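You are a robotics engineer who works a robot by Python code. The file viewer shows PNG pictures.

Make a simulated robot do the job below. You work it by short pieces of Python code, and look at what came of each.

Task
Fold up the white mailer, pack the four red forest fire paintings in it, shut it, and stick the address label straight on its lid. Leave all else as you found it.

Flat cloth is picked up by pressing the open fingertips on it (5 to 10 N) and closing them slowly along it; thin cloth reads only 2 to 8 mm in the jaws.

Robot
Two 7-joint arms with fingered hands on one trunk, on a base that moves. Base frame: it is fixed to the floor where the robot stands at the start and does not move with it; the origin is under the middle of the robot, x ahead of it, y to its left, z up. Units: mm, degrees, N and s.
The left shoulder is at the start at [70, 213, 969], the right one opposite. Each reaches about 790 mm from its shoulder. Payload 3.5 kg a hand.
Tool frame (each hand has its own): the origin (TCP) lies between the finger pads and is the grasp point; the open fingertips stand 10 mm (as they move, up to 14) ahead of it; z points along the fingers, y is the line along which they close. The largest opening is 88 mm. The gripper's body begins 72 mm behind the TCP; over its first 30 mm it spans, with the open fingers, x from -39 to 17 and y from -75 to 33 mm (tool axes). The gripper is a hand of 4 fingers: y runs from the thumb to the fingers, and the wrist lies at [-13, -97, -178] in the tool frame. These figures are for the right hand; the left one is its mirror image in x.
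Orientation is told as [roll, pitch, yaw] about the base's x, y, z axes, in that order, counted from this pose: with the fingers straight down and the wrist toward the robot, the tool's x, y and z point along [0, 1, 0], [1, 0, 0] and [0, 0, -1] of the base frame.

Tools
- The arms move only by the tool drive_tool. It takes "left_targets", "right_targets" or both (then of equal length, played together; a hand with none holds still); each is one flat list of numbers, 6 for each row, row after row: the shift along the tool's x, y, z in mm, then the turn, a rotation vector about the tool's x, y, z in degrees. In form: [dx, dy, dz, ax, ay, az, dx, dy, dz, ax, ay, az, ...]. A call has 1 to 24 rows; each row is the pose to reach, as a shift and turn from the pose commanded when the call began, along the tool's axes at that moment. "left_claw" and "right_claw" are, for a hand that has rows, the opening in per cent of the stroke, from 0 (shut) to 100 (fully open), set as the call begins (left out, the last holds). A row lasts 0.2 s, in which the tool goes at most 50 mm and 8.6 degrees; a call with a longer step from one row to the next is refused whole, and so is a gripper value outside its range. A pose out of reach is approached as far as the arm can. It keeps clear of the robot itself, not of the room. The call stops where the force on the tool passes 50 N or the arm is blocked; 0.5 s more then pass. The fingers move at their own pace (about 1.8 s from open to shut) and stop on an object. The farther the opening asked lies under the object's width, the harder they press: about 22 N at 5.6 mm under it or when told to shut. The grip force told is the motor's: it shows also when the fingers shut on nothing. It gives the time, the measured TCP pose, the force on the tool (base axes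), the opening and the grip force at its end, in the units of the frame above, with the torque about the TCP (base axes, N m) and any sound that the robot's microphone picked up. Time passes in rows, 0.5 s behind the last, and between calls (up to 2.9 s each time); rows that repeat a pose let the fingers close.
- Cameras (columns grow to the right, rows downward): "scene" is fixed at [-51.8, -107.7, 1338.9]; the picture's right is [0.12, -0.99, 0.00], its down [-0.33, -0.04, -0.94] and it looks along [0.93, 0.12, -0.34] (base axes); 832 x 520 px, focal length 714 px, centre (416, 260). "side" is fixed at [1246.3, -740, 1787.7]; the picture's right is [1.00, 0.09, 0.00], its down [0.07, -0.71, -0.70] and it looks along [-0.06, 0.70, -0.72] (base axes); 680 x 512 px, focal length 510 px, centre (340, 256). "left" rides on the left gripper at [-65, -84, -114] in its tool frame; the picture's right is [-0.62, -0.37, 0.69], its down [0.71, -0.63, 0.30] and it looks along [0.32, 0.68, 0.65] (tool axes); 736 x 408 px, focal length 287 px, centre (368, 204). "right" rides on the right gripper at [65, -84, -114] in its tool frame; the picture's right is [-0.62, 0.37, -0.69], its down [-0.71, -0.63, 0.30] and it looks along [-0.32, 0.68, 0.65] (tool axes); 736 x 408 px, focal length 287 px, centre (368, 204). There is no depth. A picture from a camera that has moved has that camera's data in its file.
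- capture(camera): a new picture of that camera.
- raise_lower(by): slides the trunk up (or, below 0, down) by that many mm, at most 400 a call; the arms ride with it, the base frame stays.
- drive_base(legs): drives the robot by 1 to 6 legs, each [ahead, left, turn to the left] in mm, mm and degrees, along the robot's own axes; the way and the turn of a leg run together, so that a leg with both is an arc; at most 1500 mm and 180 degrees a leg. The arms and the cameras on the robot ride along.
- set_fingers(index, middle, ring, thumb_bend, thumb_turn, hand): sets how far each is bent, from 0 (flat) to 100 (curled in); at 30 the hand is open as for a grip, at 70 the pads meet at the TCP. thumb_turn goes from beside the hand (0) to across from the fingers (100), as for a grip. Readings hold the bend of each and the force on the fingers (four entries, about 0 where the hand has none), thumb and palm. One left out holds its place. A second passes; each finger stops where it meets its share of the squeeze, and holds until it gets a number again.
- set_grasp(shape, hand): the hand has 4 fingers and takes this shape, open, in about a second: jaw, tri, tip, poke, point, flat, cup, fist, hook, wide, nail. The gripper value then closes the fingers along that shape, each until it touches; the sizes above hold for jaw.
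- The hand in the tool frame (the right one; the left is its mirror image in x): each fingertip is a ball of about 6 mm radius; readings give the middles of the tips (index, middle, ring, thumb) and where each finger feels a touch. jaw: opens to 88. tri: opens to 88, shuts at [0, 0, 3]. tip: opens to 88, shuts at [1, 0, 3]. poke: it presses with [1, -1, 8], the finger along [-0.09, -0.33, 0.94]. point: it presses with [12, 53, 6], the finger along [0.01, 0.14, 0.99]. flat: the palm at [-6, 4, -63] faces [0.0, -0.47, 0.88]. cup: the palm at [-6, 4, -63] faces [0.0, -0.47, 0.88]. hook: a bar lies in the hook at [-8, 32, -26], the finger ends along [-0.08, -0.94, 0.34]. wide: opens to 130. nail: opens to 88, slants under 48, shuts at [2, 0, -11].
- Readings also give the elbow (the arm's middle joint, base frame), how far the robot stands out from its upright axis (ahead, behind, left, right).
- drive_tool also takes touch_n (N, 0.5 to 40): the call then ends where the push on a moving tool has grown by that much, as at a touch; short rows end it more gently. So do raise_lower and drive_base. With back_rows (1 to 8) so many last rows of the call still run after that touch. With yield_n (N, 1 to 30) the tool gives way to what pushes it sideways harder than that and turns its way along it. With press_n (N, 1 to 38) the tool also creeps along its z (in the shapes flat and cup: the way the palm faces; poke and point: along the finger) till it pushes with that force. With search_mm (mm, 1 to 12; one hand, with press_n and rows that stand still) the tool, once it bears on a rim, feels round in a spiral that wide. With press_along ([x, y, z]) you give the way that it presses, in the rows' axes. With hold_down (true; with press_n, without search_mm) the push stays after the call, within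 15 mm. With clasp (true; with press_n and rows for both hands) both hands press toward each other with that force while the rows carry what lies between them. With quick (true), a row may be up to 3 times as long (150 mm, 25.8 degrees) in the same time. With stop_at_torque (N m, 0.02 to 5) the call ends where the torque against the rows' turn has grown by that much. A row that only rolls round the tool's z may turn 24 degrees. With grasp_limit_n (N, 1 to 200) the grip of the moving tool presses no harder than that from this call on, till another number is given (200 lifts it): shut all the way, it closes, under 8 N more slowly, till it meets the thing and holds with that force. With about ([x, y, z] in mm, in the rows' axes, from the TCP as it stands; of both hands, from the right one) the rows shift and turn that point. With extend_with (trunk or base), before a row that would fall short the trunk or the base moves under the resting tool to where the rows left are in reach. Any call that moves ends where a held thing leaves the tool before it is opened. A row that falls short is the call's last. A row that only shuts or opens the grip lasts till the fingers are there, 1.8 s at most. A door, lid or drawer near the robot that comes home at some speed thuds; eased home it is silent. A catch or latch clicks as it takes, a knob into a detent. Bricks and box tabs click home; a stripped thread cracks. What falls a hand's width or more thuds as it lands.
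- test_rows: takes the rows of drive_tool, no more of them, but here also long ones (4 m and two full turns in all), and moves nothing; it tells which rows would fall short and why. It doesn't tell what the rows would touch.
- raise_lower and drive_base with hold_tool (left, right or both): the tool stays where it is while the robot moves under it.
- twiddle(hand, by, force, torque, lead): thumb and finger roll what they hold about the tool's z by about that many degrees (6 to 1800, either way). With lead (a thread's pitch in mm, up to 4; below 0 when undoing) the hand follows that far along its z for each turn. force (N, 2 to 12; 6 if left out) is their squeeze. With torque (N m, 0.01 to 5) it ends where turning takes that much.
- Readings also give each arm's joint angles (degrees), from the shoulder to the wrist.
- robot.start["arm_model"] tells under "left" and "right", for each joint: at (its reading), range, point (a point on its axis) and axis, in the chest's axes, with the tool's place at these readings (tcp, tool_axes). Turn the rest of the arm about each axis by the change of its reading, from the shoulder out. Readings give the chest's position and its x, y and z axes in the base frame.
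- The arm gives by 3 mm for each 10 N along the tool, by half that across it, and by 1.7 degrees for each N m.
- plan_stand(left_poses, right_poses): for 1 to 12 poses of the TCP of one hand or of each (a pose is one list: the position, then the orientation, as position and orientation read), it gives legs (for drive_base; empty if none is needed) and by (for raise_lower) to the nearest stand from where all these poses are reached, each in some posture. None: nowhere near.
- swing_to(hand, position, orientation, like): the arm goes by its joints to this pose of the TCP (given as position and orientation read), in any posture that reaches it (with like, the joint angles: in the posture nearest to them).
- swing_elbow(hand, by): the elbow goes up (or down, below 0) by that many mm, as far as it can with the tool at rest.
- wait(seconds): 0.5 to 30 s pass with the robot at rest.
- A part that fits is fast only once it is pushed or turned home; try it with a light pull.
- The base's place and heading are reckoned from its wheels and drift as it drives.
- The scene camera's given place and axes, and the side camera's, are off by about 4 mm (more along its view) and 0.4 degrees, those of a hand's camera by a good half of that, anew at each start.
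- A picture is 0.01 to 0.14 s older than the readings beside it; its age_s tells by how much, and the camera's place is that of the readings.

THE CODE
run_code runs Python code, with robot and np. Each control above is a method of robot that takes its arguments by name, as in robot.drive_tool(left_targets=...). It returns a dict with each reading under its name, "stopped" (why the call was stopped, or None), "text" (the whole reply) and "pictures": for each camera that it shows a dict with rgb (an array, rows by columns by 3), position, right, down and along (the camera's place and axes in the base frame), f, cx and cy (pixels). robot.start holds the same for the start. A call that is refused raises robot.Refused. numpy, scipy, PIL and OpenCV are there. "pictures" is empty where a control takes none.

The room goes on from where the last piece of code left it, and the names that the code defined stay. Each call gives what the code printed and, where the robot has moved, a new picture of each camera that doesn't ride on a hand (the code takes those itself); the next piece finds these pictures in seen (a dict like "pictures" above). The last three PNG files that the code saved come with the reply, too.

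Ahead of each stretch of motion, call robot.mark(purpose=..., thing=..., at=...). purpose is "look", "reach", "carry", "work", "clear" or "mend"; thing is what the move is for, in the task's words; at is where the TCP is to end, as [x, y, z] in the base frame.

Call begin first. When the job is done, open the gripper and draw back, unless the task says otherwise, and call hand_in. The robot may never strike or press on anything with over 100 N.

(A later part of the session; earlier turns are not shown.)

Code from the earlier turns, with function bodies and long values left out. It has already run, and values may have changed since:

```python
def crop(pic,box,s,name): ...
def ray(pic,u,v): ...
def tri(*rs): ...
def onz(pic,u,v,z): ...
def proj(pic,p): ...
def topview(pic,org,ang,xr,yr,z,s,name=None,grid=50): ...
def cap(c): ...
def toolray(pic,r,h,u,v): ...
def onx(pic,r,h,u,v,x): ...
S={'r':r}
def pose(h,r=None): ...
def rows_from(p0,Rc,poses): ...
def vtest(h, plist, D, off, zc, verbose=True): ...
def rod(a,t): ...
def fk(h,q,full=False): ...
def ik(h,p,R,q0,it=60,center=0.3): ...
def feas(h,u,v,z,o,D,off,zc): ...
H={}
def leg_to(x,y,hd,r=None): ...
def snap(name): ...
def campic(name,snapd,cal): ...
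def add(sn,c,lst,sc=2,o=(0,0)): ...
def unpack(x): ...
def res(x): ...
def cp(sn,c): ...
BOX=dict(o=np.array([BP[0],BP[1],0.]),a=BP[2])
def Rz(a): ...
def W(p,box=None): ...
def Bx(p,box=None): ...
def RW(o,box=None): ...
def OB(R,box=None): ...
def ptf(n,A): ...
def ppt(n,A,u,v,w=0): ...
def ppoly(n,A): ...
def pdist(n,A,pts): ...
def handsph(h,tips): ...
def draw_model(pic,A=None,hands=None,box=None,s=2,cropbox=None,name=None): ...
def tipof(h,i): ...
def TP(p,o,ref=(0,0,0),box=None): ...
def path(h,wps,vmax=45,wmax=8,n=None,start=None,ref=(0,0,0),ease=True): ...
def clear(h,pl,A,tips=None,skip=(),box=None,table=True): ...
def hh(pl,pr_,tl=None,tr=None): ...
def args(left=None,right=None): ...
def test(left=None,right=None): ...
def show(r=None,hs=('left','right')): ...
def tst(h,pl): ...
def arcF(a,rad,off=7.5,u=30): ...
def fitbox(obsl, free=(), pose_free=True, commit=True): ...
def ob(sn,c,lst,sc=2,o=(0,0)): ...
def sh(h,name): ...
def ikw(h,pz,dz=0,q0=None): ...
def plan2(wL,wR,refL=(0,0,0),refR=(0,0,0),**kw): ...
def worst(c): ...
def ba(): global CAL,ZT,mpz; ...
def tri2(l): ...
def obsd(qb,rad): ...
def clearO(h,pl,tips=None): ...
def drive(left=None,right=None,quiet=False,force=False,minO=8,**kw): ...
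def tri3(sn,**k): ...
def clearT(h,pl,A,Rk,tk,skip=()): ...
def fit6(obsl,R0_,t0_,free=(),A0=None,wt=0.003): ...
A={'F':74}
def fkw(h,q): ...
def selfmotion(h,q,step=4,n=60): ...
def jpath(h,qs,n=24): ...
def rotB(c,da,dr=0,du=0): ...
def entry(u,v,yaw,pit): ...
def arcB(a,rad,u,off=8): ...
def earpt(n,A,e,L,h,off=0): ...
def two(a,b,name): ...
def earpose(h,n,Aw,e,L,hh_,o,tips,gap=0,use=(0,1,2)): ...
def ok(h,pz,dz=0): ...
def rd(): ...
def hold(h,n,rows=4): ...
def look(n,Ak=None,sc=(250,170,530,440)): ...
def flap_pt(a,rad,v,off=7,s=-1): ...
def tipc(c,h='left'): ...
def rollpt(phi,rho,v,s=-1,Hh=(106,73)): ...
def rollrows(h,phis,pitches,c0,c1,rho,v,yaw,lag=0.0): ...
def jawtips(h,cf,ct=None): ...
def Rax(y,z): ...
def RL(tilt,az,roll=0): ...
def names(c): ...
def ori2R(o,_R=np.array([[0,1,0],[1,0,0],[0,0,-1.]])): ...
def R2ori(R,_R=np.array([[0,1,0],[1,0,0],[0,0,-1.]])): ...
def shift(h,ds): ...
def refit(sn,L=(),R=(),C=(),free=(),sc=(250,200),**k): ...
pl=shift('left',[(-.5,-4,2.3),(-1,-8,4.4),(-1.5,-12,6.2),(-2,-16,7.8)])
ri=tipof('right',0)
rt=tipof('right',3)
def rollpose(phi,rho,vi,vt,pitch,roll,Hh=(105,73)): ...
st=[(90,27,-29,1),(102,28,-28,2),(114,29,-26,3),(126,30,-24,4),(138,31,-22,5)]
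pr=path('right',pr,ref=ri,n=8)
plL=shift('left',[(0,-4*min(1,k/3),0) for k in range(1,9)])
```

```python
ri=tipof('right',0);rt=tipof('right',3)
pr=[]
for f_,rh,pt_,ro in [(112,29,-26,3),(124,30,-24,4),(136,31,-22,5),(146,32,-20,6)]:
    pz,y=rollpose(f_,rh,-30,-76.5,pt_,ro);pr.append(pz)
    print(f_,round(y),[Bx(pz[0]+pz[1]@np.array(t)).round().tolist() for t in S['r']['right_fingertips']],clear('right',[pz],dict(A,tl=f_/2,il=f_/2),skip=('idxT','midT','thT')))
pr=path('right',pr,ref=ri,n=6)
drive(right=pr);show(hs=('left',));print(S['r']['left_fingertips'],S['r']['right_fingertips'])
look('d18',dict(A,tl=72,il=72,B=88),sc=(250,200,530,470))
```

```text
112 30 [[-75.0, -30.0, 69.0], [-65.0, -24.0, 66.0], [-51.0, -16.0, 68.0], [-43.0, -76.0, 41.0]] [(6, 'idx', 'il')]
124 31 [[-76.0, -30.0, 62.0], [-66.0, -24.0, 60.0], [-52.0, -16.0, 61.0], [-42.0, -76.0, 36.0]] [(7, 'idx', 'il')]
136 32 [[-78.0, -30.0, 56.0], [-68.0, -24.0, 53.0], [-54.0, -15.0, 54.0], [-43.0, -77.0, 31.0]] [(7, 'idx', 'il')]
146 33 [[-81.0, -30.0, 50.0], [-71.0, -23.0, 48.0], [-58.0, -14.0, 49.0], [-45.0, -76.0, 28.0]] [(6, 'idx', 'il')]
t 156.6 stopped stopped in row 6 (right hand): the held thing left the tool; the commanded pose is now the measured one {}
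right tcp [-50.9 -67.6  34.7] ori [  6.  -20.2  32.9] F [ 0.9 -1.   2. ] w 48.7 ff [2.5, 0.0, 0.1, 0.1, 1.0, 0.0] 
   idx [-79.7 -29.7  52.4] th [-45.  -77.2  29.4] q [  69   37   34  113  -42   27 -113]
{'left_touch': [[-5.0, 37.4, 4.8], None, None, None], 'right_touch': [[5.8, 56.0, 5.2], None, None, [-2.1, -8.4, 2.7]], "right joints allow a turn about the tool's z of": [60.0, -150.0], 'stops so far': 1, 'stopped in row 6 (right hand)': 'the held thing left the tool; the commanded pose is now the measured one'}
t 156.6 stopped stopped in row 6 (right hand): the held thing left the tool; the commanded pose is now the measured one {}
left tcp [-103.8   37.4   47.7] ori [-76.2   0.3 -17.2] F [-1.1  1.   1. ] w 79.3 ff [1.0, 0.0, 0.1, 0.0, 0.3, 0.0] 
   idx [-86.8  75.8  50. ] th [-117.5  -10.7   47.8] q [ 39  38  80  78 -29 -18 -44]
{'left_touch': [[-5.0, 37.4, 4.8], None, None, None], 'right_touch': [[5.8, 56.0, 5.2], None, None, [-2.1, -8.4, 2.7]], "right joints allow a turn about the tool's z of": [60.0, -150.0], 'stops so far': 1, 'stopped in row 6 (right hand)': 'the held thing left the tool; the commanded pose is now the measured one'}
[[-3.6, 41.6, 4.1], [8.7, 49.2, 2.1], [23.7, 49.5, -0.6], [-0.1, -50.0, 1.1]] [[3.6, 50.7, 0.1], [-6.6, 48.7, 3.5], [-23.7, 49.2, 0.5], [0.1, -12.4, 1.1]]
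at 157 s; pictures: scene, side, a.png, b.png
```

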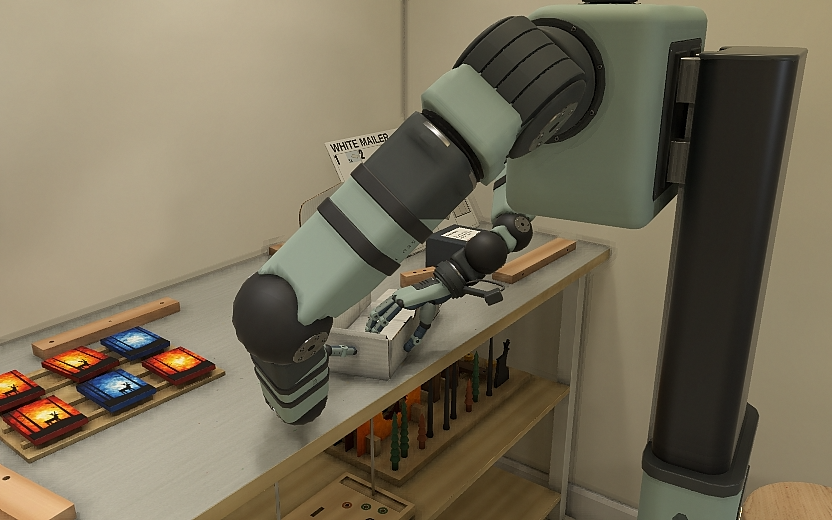

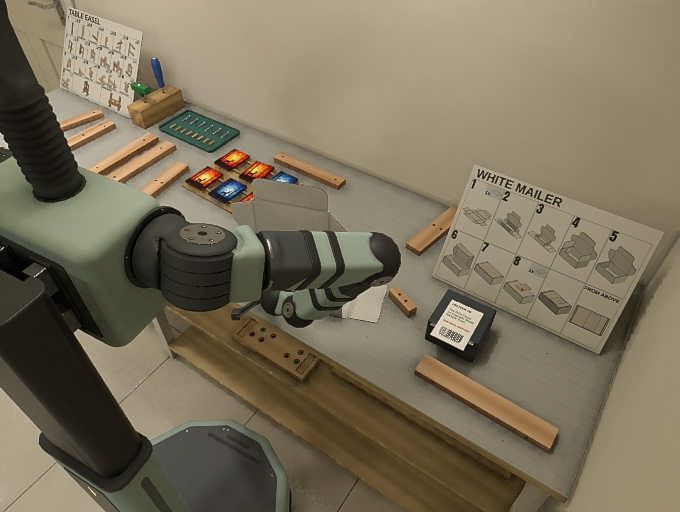

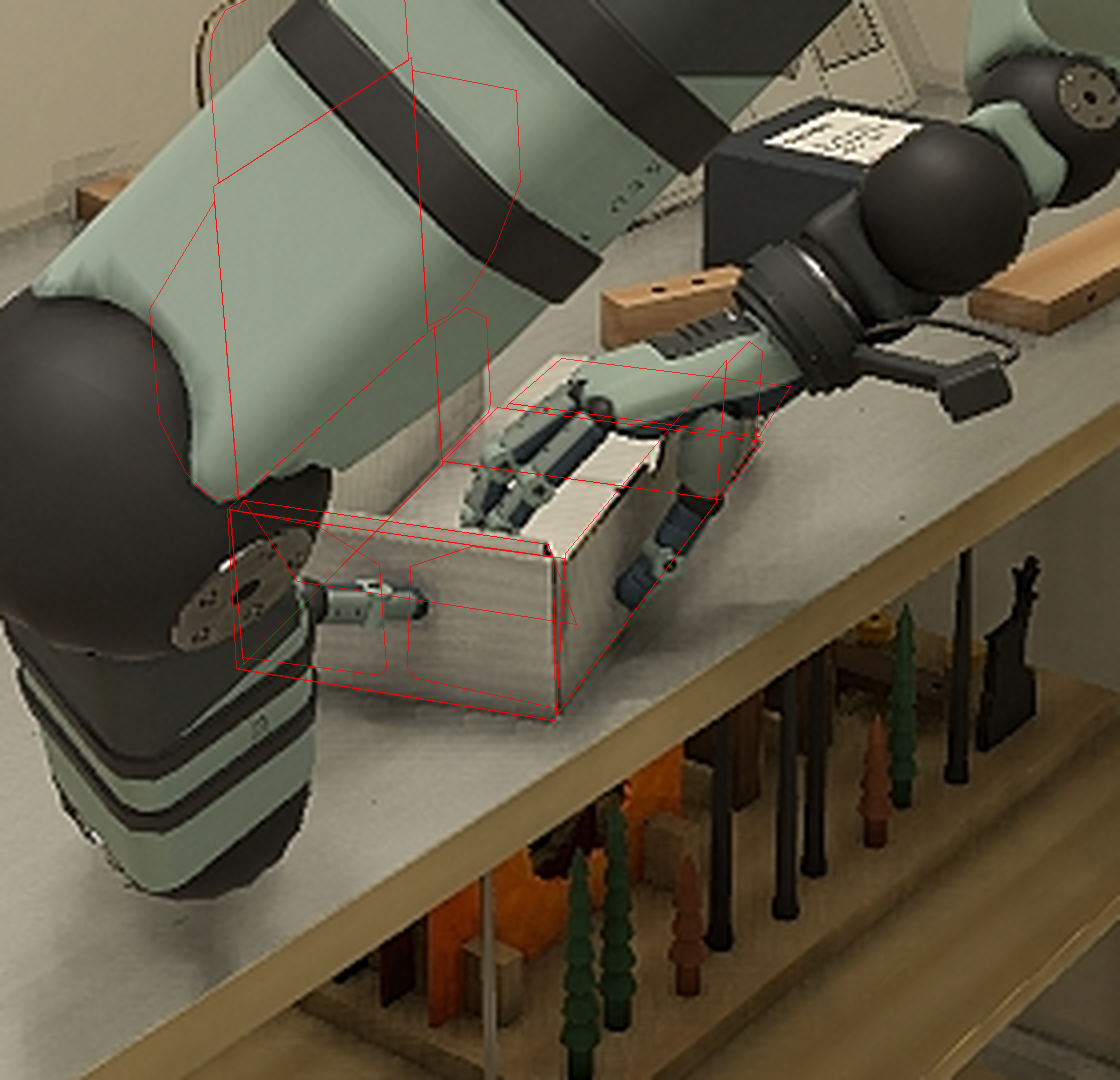

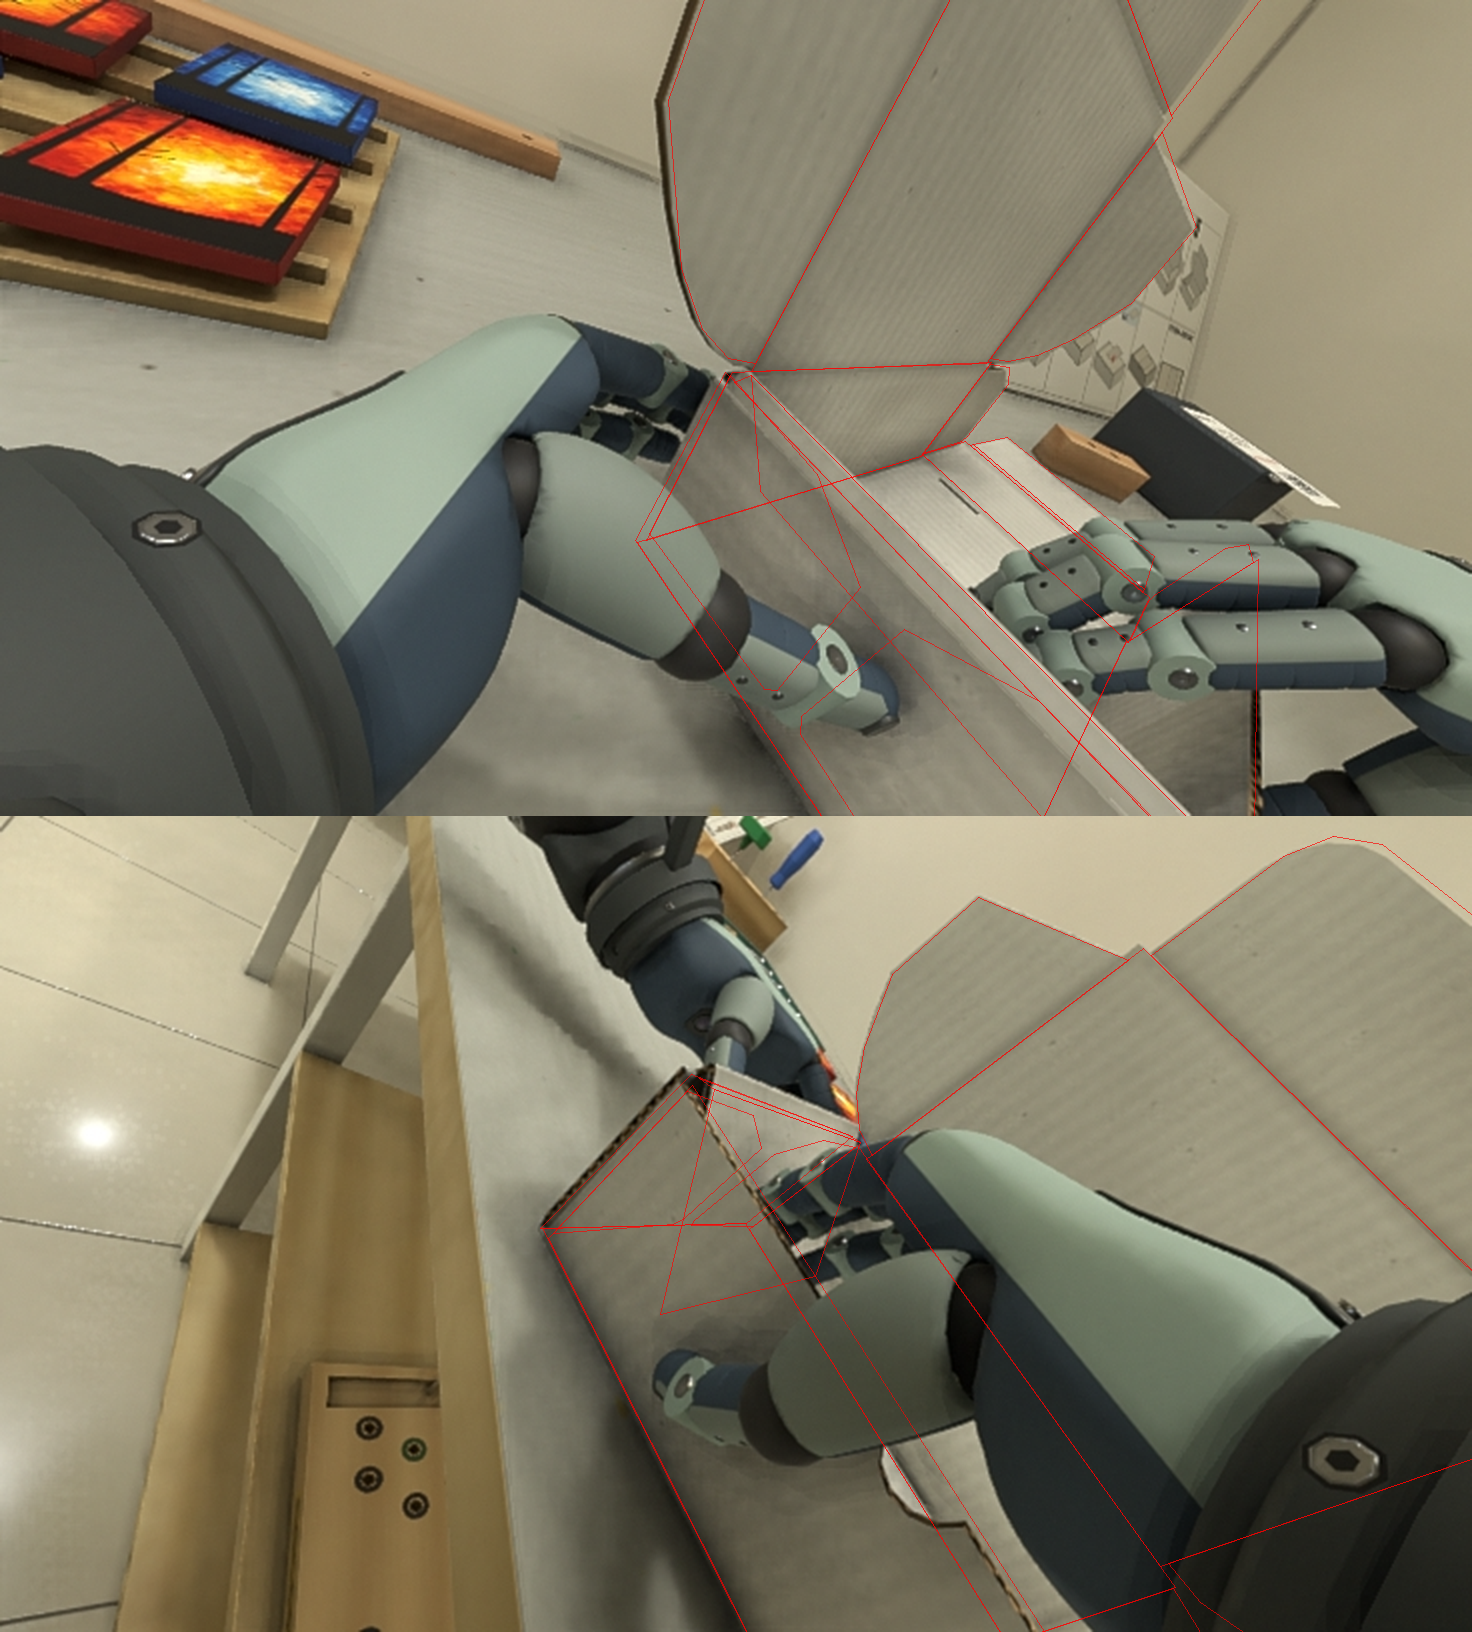

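```python
ri=tipof('right',0);rt=tipof('right',3)
pr=[]
for q_,pt_,ro in [((-86,-30,46.5),-19,7),((-92,-30,43),-18,8),((-97,-30,41),-17,8),((-101,-30,40.5),-17,8)]:
    from scipy.optimize import brentq
    y=brentq(lambda y:(Rz(BOX['a']).T@RW((ro,pt_,y))@(rt-ri))[1]+46.5,0,70)
    pz=TP(q_,(ro,pt_,y),ri);pr.append(pz)
    print(round(y),[Bx(pz[0]+pz[1]@np.array(t)).round().tolist() for t in S['r']['right_fingertips']],clear('right',[pz],dict(A,tl=88,il=88),skip=('idxT','midT','thT')))
pr=path('right',pr,ref=ri,n=7)
plL=shift('left',[(2.5*min(1,k/3),-.5*min(1,k/3),0) for k in range(1,8)])
robot.mark(purpose='work',thing='press the left side tabs home',at=pr[-1][0].tolist())
r=drive(left=plL,right=pr);print([l for l in r['text'].split('\n') if 'sound' in l or 'click' in l or 'heard' in l])
look('d19',dict(A,tl=88,il=90,B=88),sc=(250,200,530,470))
```

```text
35 [[-86.0, -30.0, 46.0], [-78.0, -25.0, 41.0], [-64.0, -15.0, 42.0], [-49.0, -76.0, 25.0]] [(7, 'th', 'F')]
36 [[-92.0, -30.0, 43.0], [-84.0, -25.0, 38.0], [-70.0, -14.0, 39.0], [-55.0, -76.0, 22.0]] [(6, 'idx', 'il')]
36 [[-97.0, -30.0, 41.0], [-89.0, -25.0, 36.0], [-75.0, -14.0, 37.0], [-59.0, -76.0, 21.0]] [(0, 'idx', 'il')]
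36 [[-101.0, -30.0, 40.0], [-93.0, -25.0, 35.0], [-79.0, -14.0, 36.0], [-63.0, -76.0, 21.0]] [(-4, 'idx', 'il')]
t 158.6 stopped None {}
left tcp [-104.1   36.7   47.6] ori [-76.1   0.4 -17.5] F [-7.8 -0.2  0.9] w 78.5 ff [0.3, 0.0, 0.1, 0.0, 7.8, 0.1] 
   idx [-87.5  73.5  50.9] th [-117.8  -10.2   47.7] q [ 39  38  80  78 -28 -18 -43]
right tcp [-65.7 -65.8  26.5] ori [  7.9 -17.2  35.6] F [ 8.7 -1.7  4.3] w 47.5 ff [10.0, 0.0, 0.0, 0.0, 1.1, 0.0] 
   idx [-94.2 -27.9  39.1] th [-58.6 -76.3  19.6] q [  71   33   35  111  -35   26 -106]
{'left_touch': [None, None, None, [0.2, -48.1, 6.1]], 'right_touch': [[3.9, 52.5, 6.0], None, None, [-3.8, -8.9, 1.7]], "left joints allow a turn about the tool's z of": [50.0, -130.0], "right joints allow a turn about the tool's z of": [130.0, -150.0], 'stops so far': 1}
[]
at 159 s; pictures: scene, side, a.png, b.png
```

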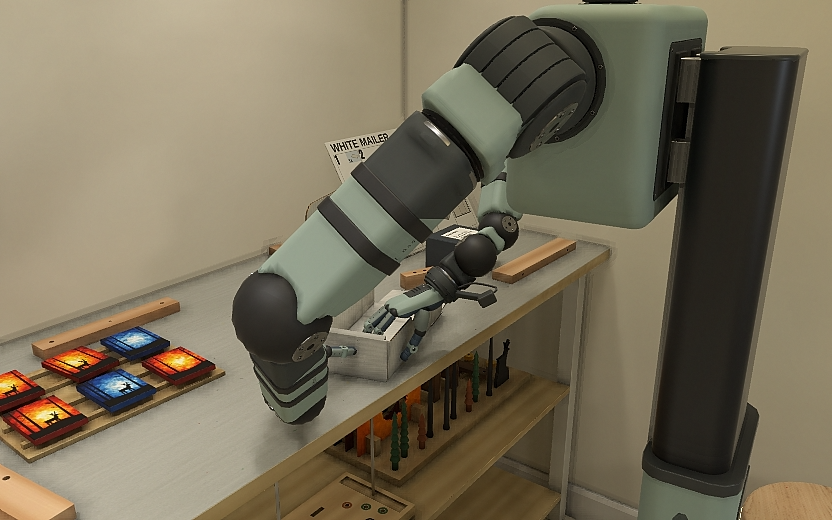

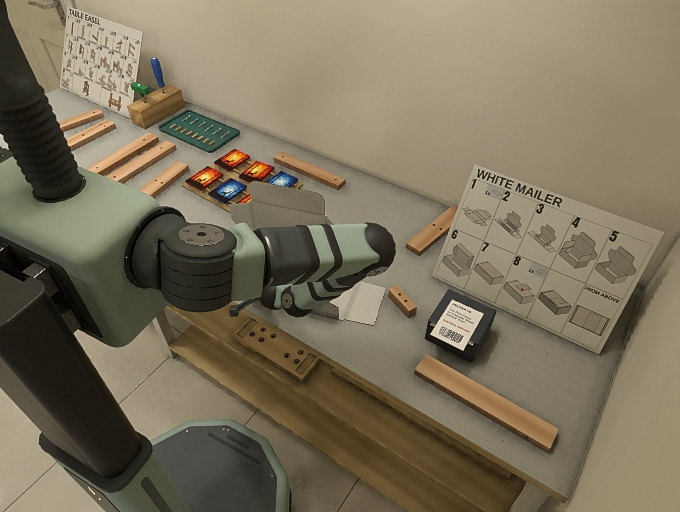

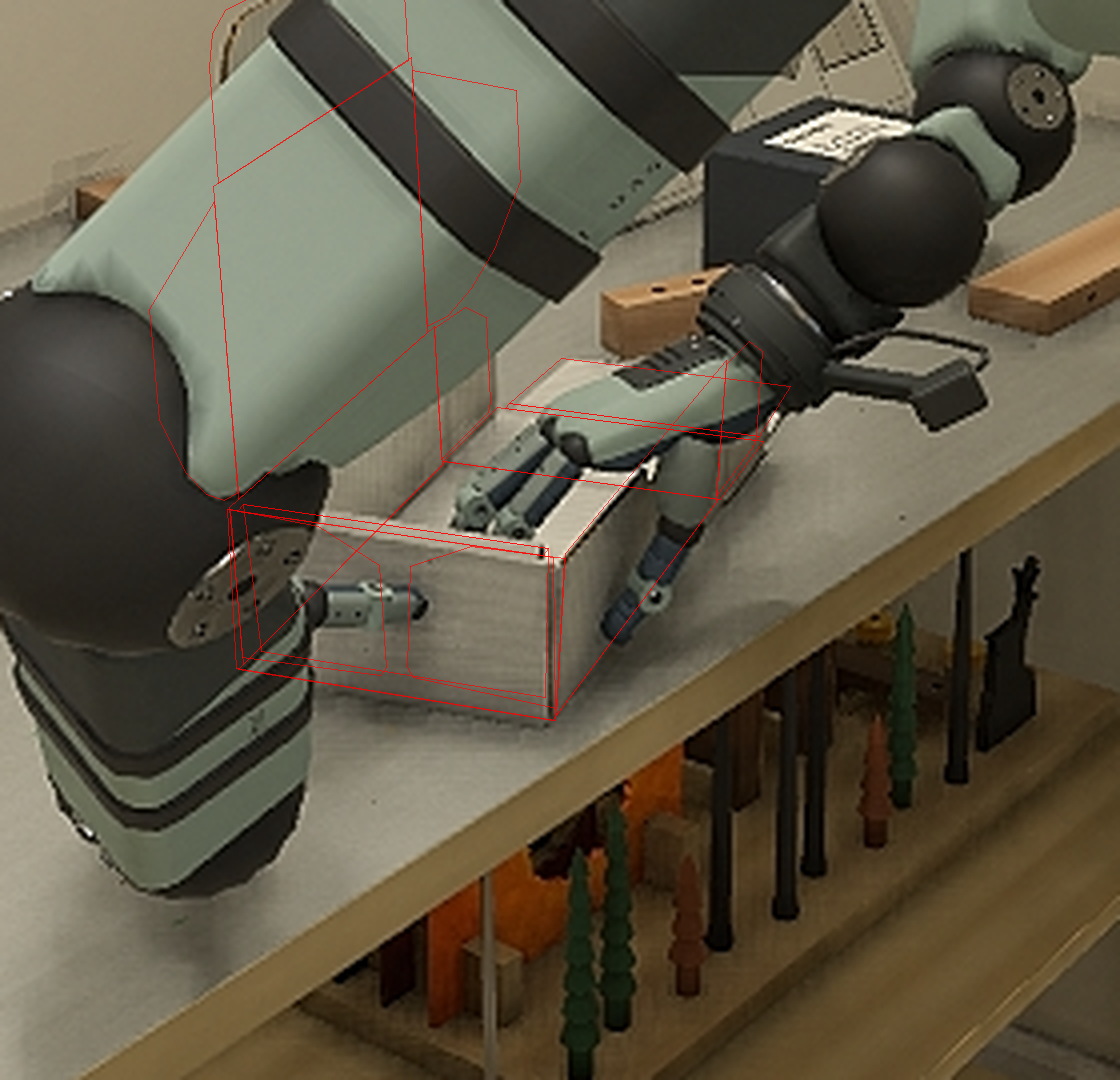

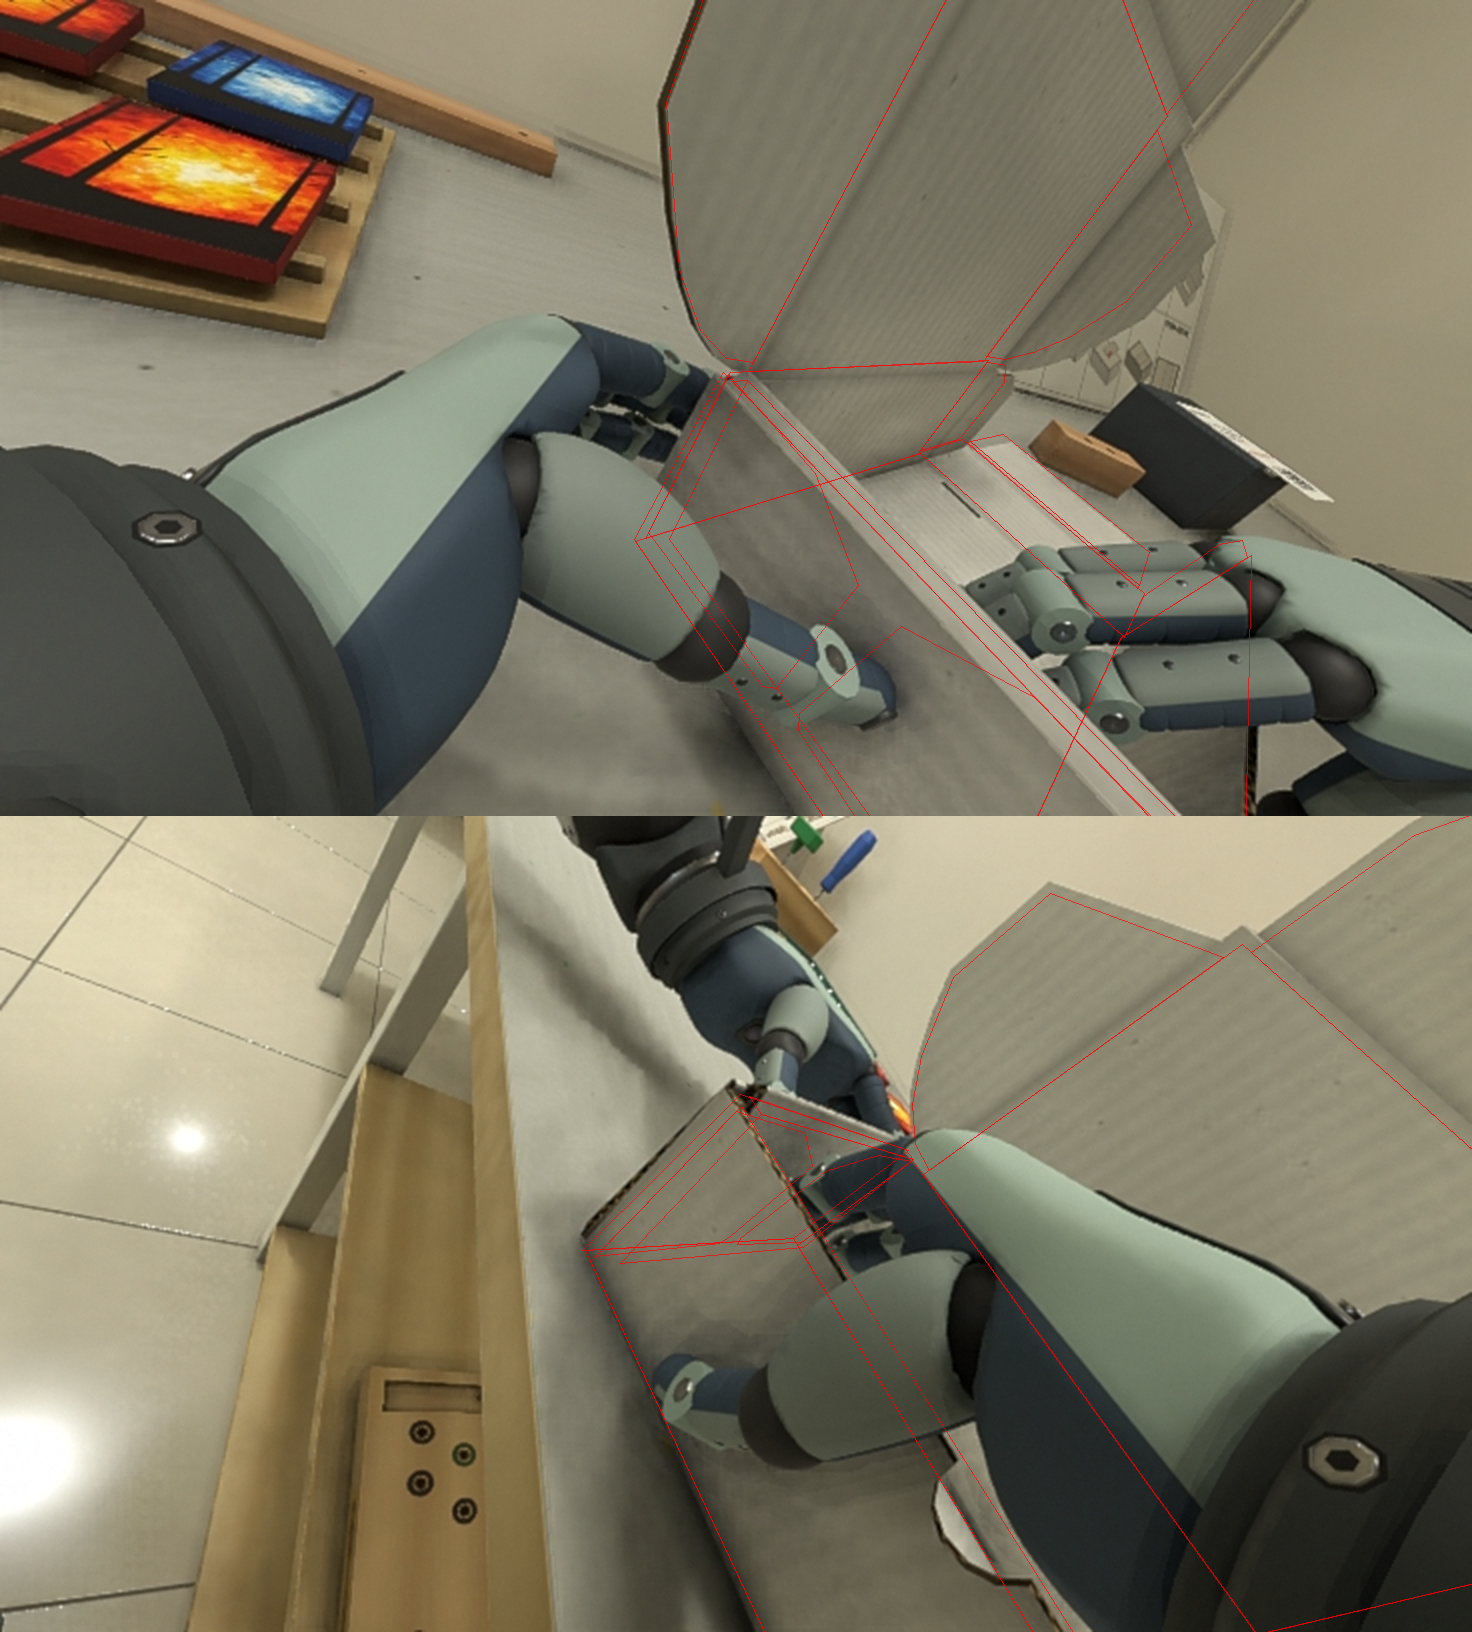

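```python
def snd(r): print('SOUND:',[l for l in r['text'].split('\n') if any(k in l.lower() for k in('sound','click','heard','thud','crack'))])
pr=shift('right',[(-1.2*k,0,-.3*k) for k in range(1,6)])
plL=shift('left',[(.7*k,0,0) for k in range(1,6)])
r=drive(left=plL,right=pr);snd(r)
print(S['r']['left_fingertips'],S['r']['right_fingertips'])
look('d20',dict(A,tl=88,il=90,B=89),sc=(250,200,530,470))
```

```text
t 162.0 stopped None {}
left tcp [-102.5   37.3   47.7] ori [-76.    0.3 -18. ] F [-11.    0.5   1.8] w 79.7 ff [0.0, 0.1, 0.0, 0.0, 11.5, 0.0] 
   idx [-84.1  82.9  52.1] th [-117.5  -10.5   48.3] q [ 39  38  80  77 -28 -19 -43]
right tcp [-71.1 -64.6  24.5] ori [  7.8 -17.3  35.2] F [11.5 -1.7  5.5] w 46.8 ff [13.1, 0.0, 0.1, 0.0, 1.0, 0.0] 
   idx [-98.9 -28.2  37.5] th [-63.9 -75.4  18.9] q [  71   32   35  111  -36   27 -106]
{'left_touch': [None, None, None, [-2.1, -51.1, 5.1]], 'right_touch': [[1.4, 53.2, 6.0], None, None, [-3.6, -9.4, 2.0]], "left joints allow a turn about the tool's z of": [50.0, -130.0], "right joints allow a turn about the tool's z of": [130.0, -150.0], 'stops so far': 1}
SOUND: []
[[-5.4, 49.0, 2.2], [8.7, 49.2, 2.1], [23.7, 49.5, -0.6], [-0.5, -50.1, 0.4]] [[1.5, 47.6, 1.4], [-8.7, 47.9, 2.8], [-23.7, 49.2, 0.5], [0.1, -14.0, 1.5]]
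at 162 s; pictures: scene, side, a.png, b.png
```

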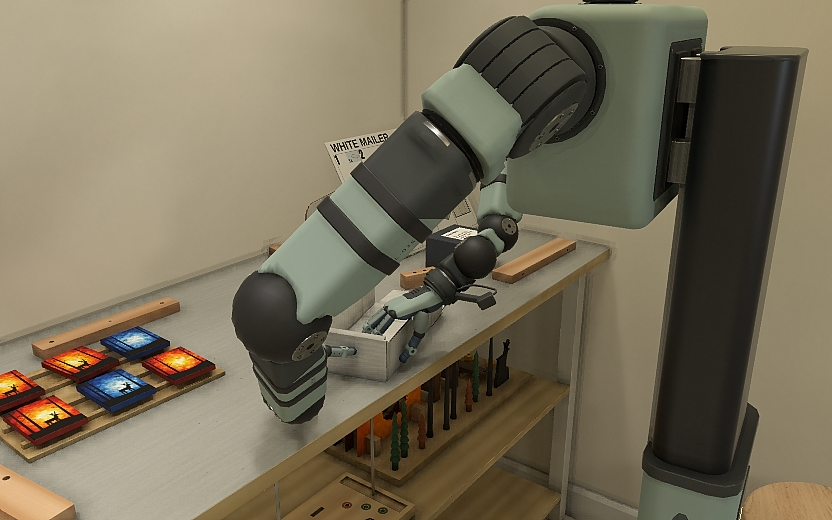

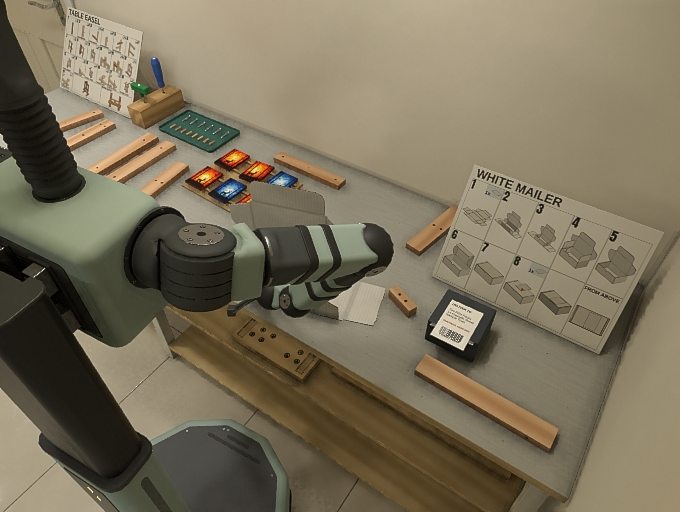

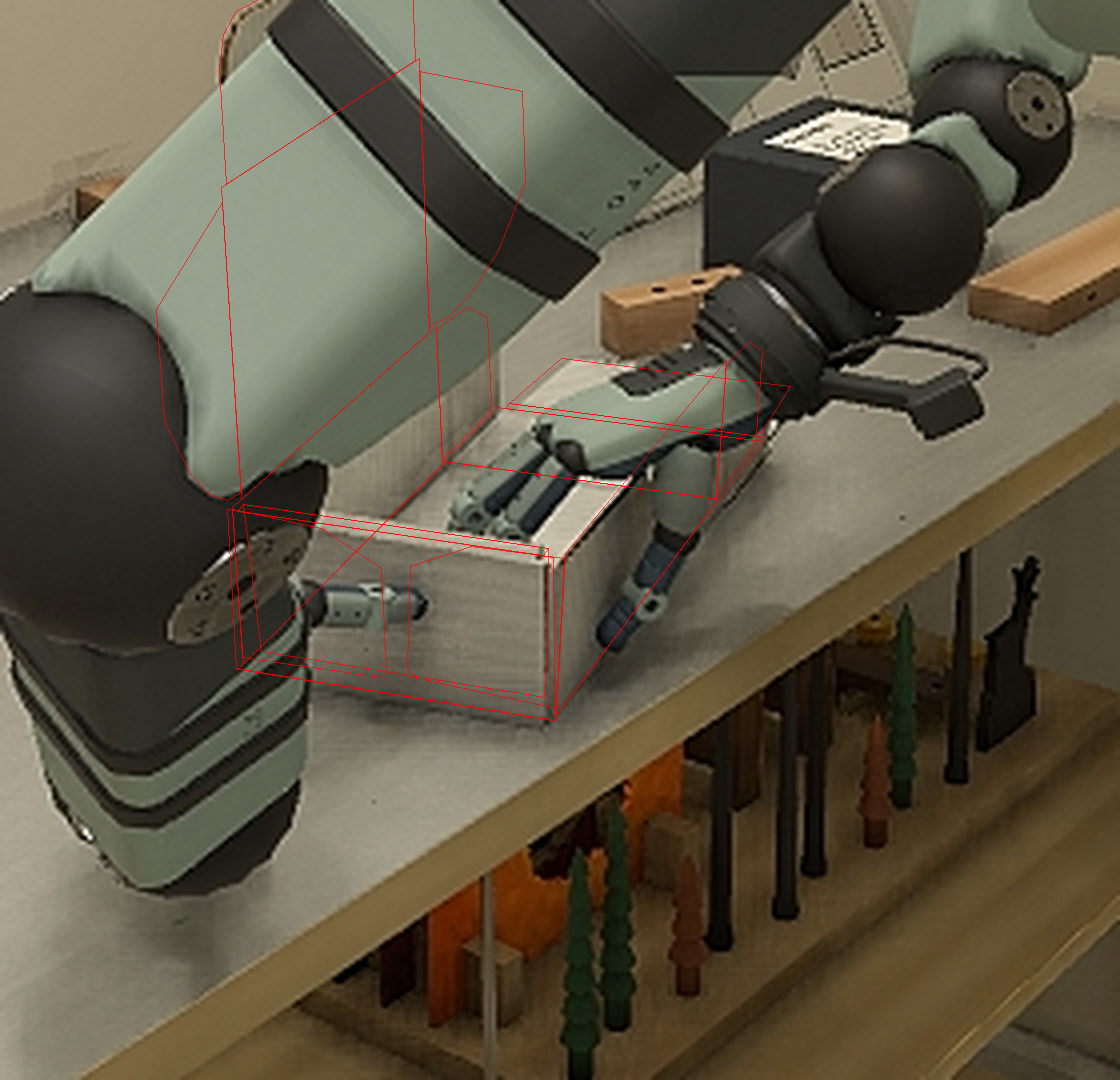

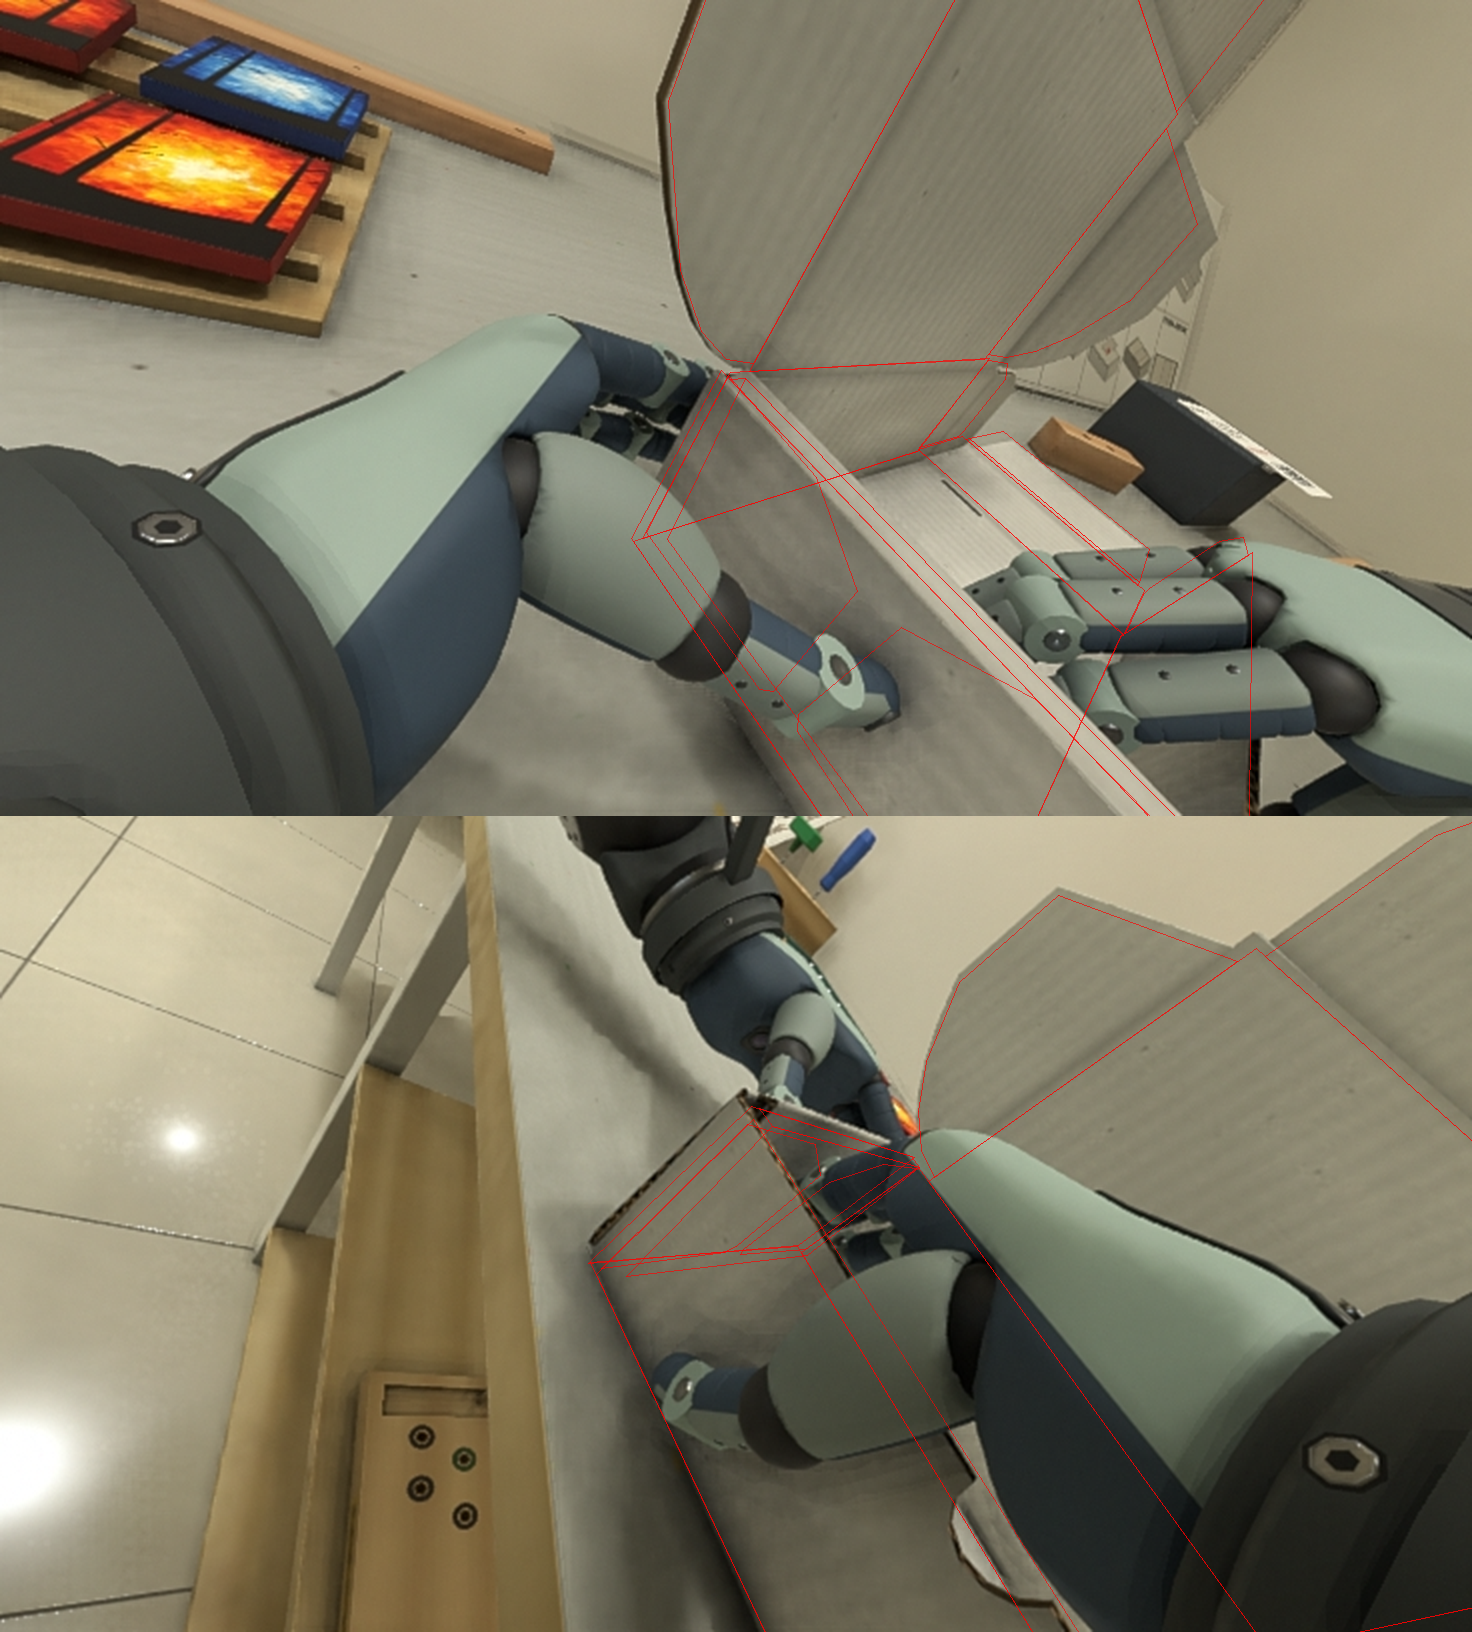

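```python
print(H['d19']['r']['text']);print('-----');print(S['r']['text']);print(list(S['r'].keys()))
crop(H['d20']['right'],(280,110,520,330),5,'a.png')
crop(H['d20']['scene'],(310,290,450,400),8,'b.png')
```

```text
clock: 158.6
left_position: [948.3, 140.7, 847.8]
left_orientation: [-76.1, 0.4, 58.7]
left_contact_force: [-7.6, 1.7, 0.9]
left_torque: [-0.01, -0.01, -0.35]
left_width: 78.5
left_gripper_force: 0.1
left_shape: jaw
left_bend: [38.0, 30.0, 30.0, 36.0, 98.0]
left_finger forces: [0.3, 0.0, 0.1, 0.0, 7.8, 0.1]
left_fingertips: [[-4.7, 40.0, 3.8], [8.7, 49.2, 2.1], [23.7, 49.5, -0.6], [-0.1, -48.9, 1.1]]
left_touch: [-, -, -, [0.2, -48.1, 6.1]]
left_joint angles: [39.1, 38.4, 79.8, 78.0, -28.3, -18.5, -43.4]
left_elbow: [542.5, 92.5, 1074.3]
right_position: [961.2, 32.0, 826.7]
right_orientation: [7.9, -17.2, 111.8]
right_contact_force: [8.1, -3.7, 4.3]
right_torque: [0.23, 0.19, -0.34]
right_width: 47.5
right_gripper_force: 5.6
right_shape: fingers
right_bend: [32.0, 32.0, 31.0, 63.0, 100.0]
right_finger forces: [10.0, 0.0, 0.0, 0.0, 1.1, 0.0]
right_fingertips: [[0.9, 49.0, 2.1], [-8.7, 47.9, 2.8], [-23.7, 49.2, 0.5], [0.0, -14.2, 2.8]]
right_touch: [[3.9, 52.5, 6.0], -, -, [-3.8, -8.9, 1.7]]
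right_joint angles: [71.4, 33.1, 34.8, 111.0, -35.1, 26.5, -105.7]
right_elbow: [1235.3, -154.4, 1167.9]
left joints allow a turn about the tool's z of: [50.0, -130.0]
right joints allow a turn about the tool's z of: [130.0, -150.0]
trunk travel left (down, up): [-835.0, 5.0]
robot x, y, heading: [775.3, -269.0, 64.0]
stands out: [511.0, 265.0, 444.0, 436.0]
chest position: [781.1, -268.8, 1271.8]
chest axes: [[0.4398, 0.8981, -0.0023], [-0.8981, 0.4398, 0.0002], [0.0011, 0.0019, 1.0]]
stops so far: 1
-----
clock: 162.0
left_position: [950.0, 140.9, 847.9]
left_orientation: [-76.0, 0.3, 58.2]
left_contact_force: [-10.6, 3.1, 1.8]
left_torque: [-0.07, 0.03, -0.58]
left_width: 79.7
left_gripper_force: 0.0
left_shape: jaw
left_bend: [30.0, 30.0, 30.0, 38.0, 97.0]
left_finger forces: [0.0, 0.1, 0.0, 0.0, 11.5, 0.0]
left_fingertips: [[-5.4, 49.0, 2.2], [8.7, 49.2, 2.1], [23.7, 49.5, -0.6], [-0.5, -50.1, 0.4]]
left_touch: [-, -, -, [-2.1, -51.1, 5.1]]
left_joint angles: [39.3, 38.1, 79.7, 77.4, -28.0, -18.8, -43.2]
left_elbow: [543.7, 89.7, 1076.0]
right_position: [956.2, 34.4, 824.7]
right_orientation: [7.8, -17.3, 111.4]
right_contact_force: [10.8, -4.4, 5.5]
right_torque: [0.27, 0.22, -0.39]
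right_width: 46.8
right_gripper_force: 6.7
right_shape: fingers
right_bend: [32.0, 32.0, 31.0, 63.0, 100.0]
right_finger forces: [13.1, 0.0, 0.1, 0.0, 1.0, 0.0]
right_fingertips: [[1.5, 47.6, 1.4], [-8.7, 47.9, 2.8], [-23.7, 49.2, 0.5], [0.1, -14.0, 1.5]]
right_touch: [[1.4, 53.2, 6.0], -, -, [-3.6, -9.4, 2.0]]
right_joint angles: [70.8, 32.4, 35.1, 110.7, -35.5, 27.4, -105.8]
right_elbow: [1234.7, -153.8, 1163.3]
left joints allow a turn about the tool's z of: [50.0, -130.0]
right joints allow a turn about the tool's z of: [130.0, -150.0]
trunk travel left (down, up): [-835.0, 5.0]
robot x, y, heading: [775.2, -269.0, 64.0]
stands out: [512.0, 265.0, 443.0, 431.0]
chest position: [780.7, -269.9, 1270.9]
chest axes: [[0.4398, 0.8981, -0.0019], [-0.8981, 0.4398, -0.0003], [0.0006, 0.0019, 1.0]]
stops so far: 1
['stopped', 'text', 'clock', 'left_position', 'left_orientation', 'left_contact_force', 'left_torque', 'left_width', 'left_gripper_force', 'left_shape', 'left_bend', 'left_finger forces', 'left_fingertips', 'left_touch', 'left_joint angles', 'left_elbow', 'right_position', 'right_orientation', 'right_contact_force', 'right_torque', 'right_width', 'right_gripper_force', 'right_shape', 'right_bend', 'right_finger forces', 'right_fingertips', 'right_touch', 'right_joint angles', 'right_elbow', "left joints allow a turn about the tool's z of", "right joints allow a turn about the tool's z of", 'trunk travel left (down, up)', 'robot x, y, heading', 'stands out', 'chest position', 'chest axes', 'stops so far', 'pictures']
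at 162 s; pictures: a.png, b.png
```

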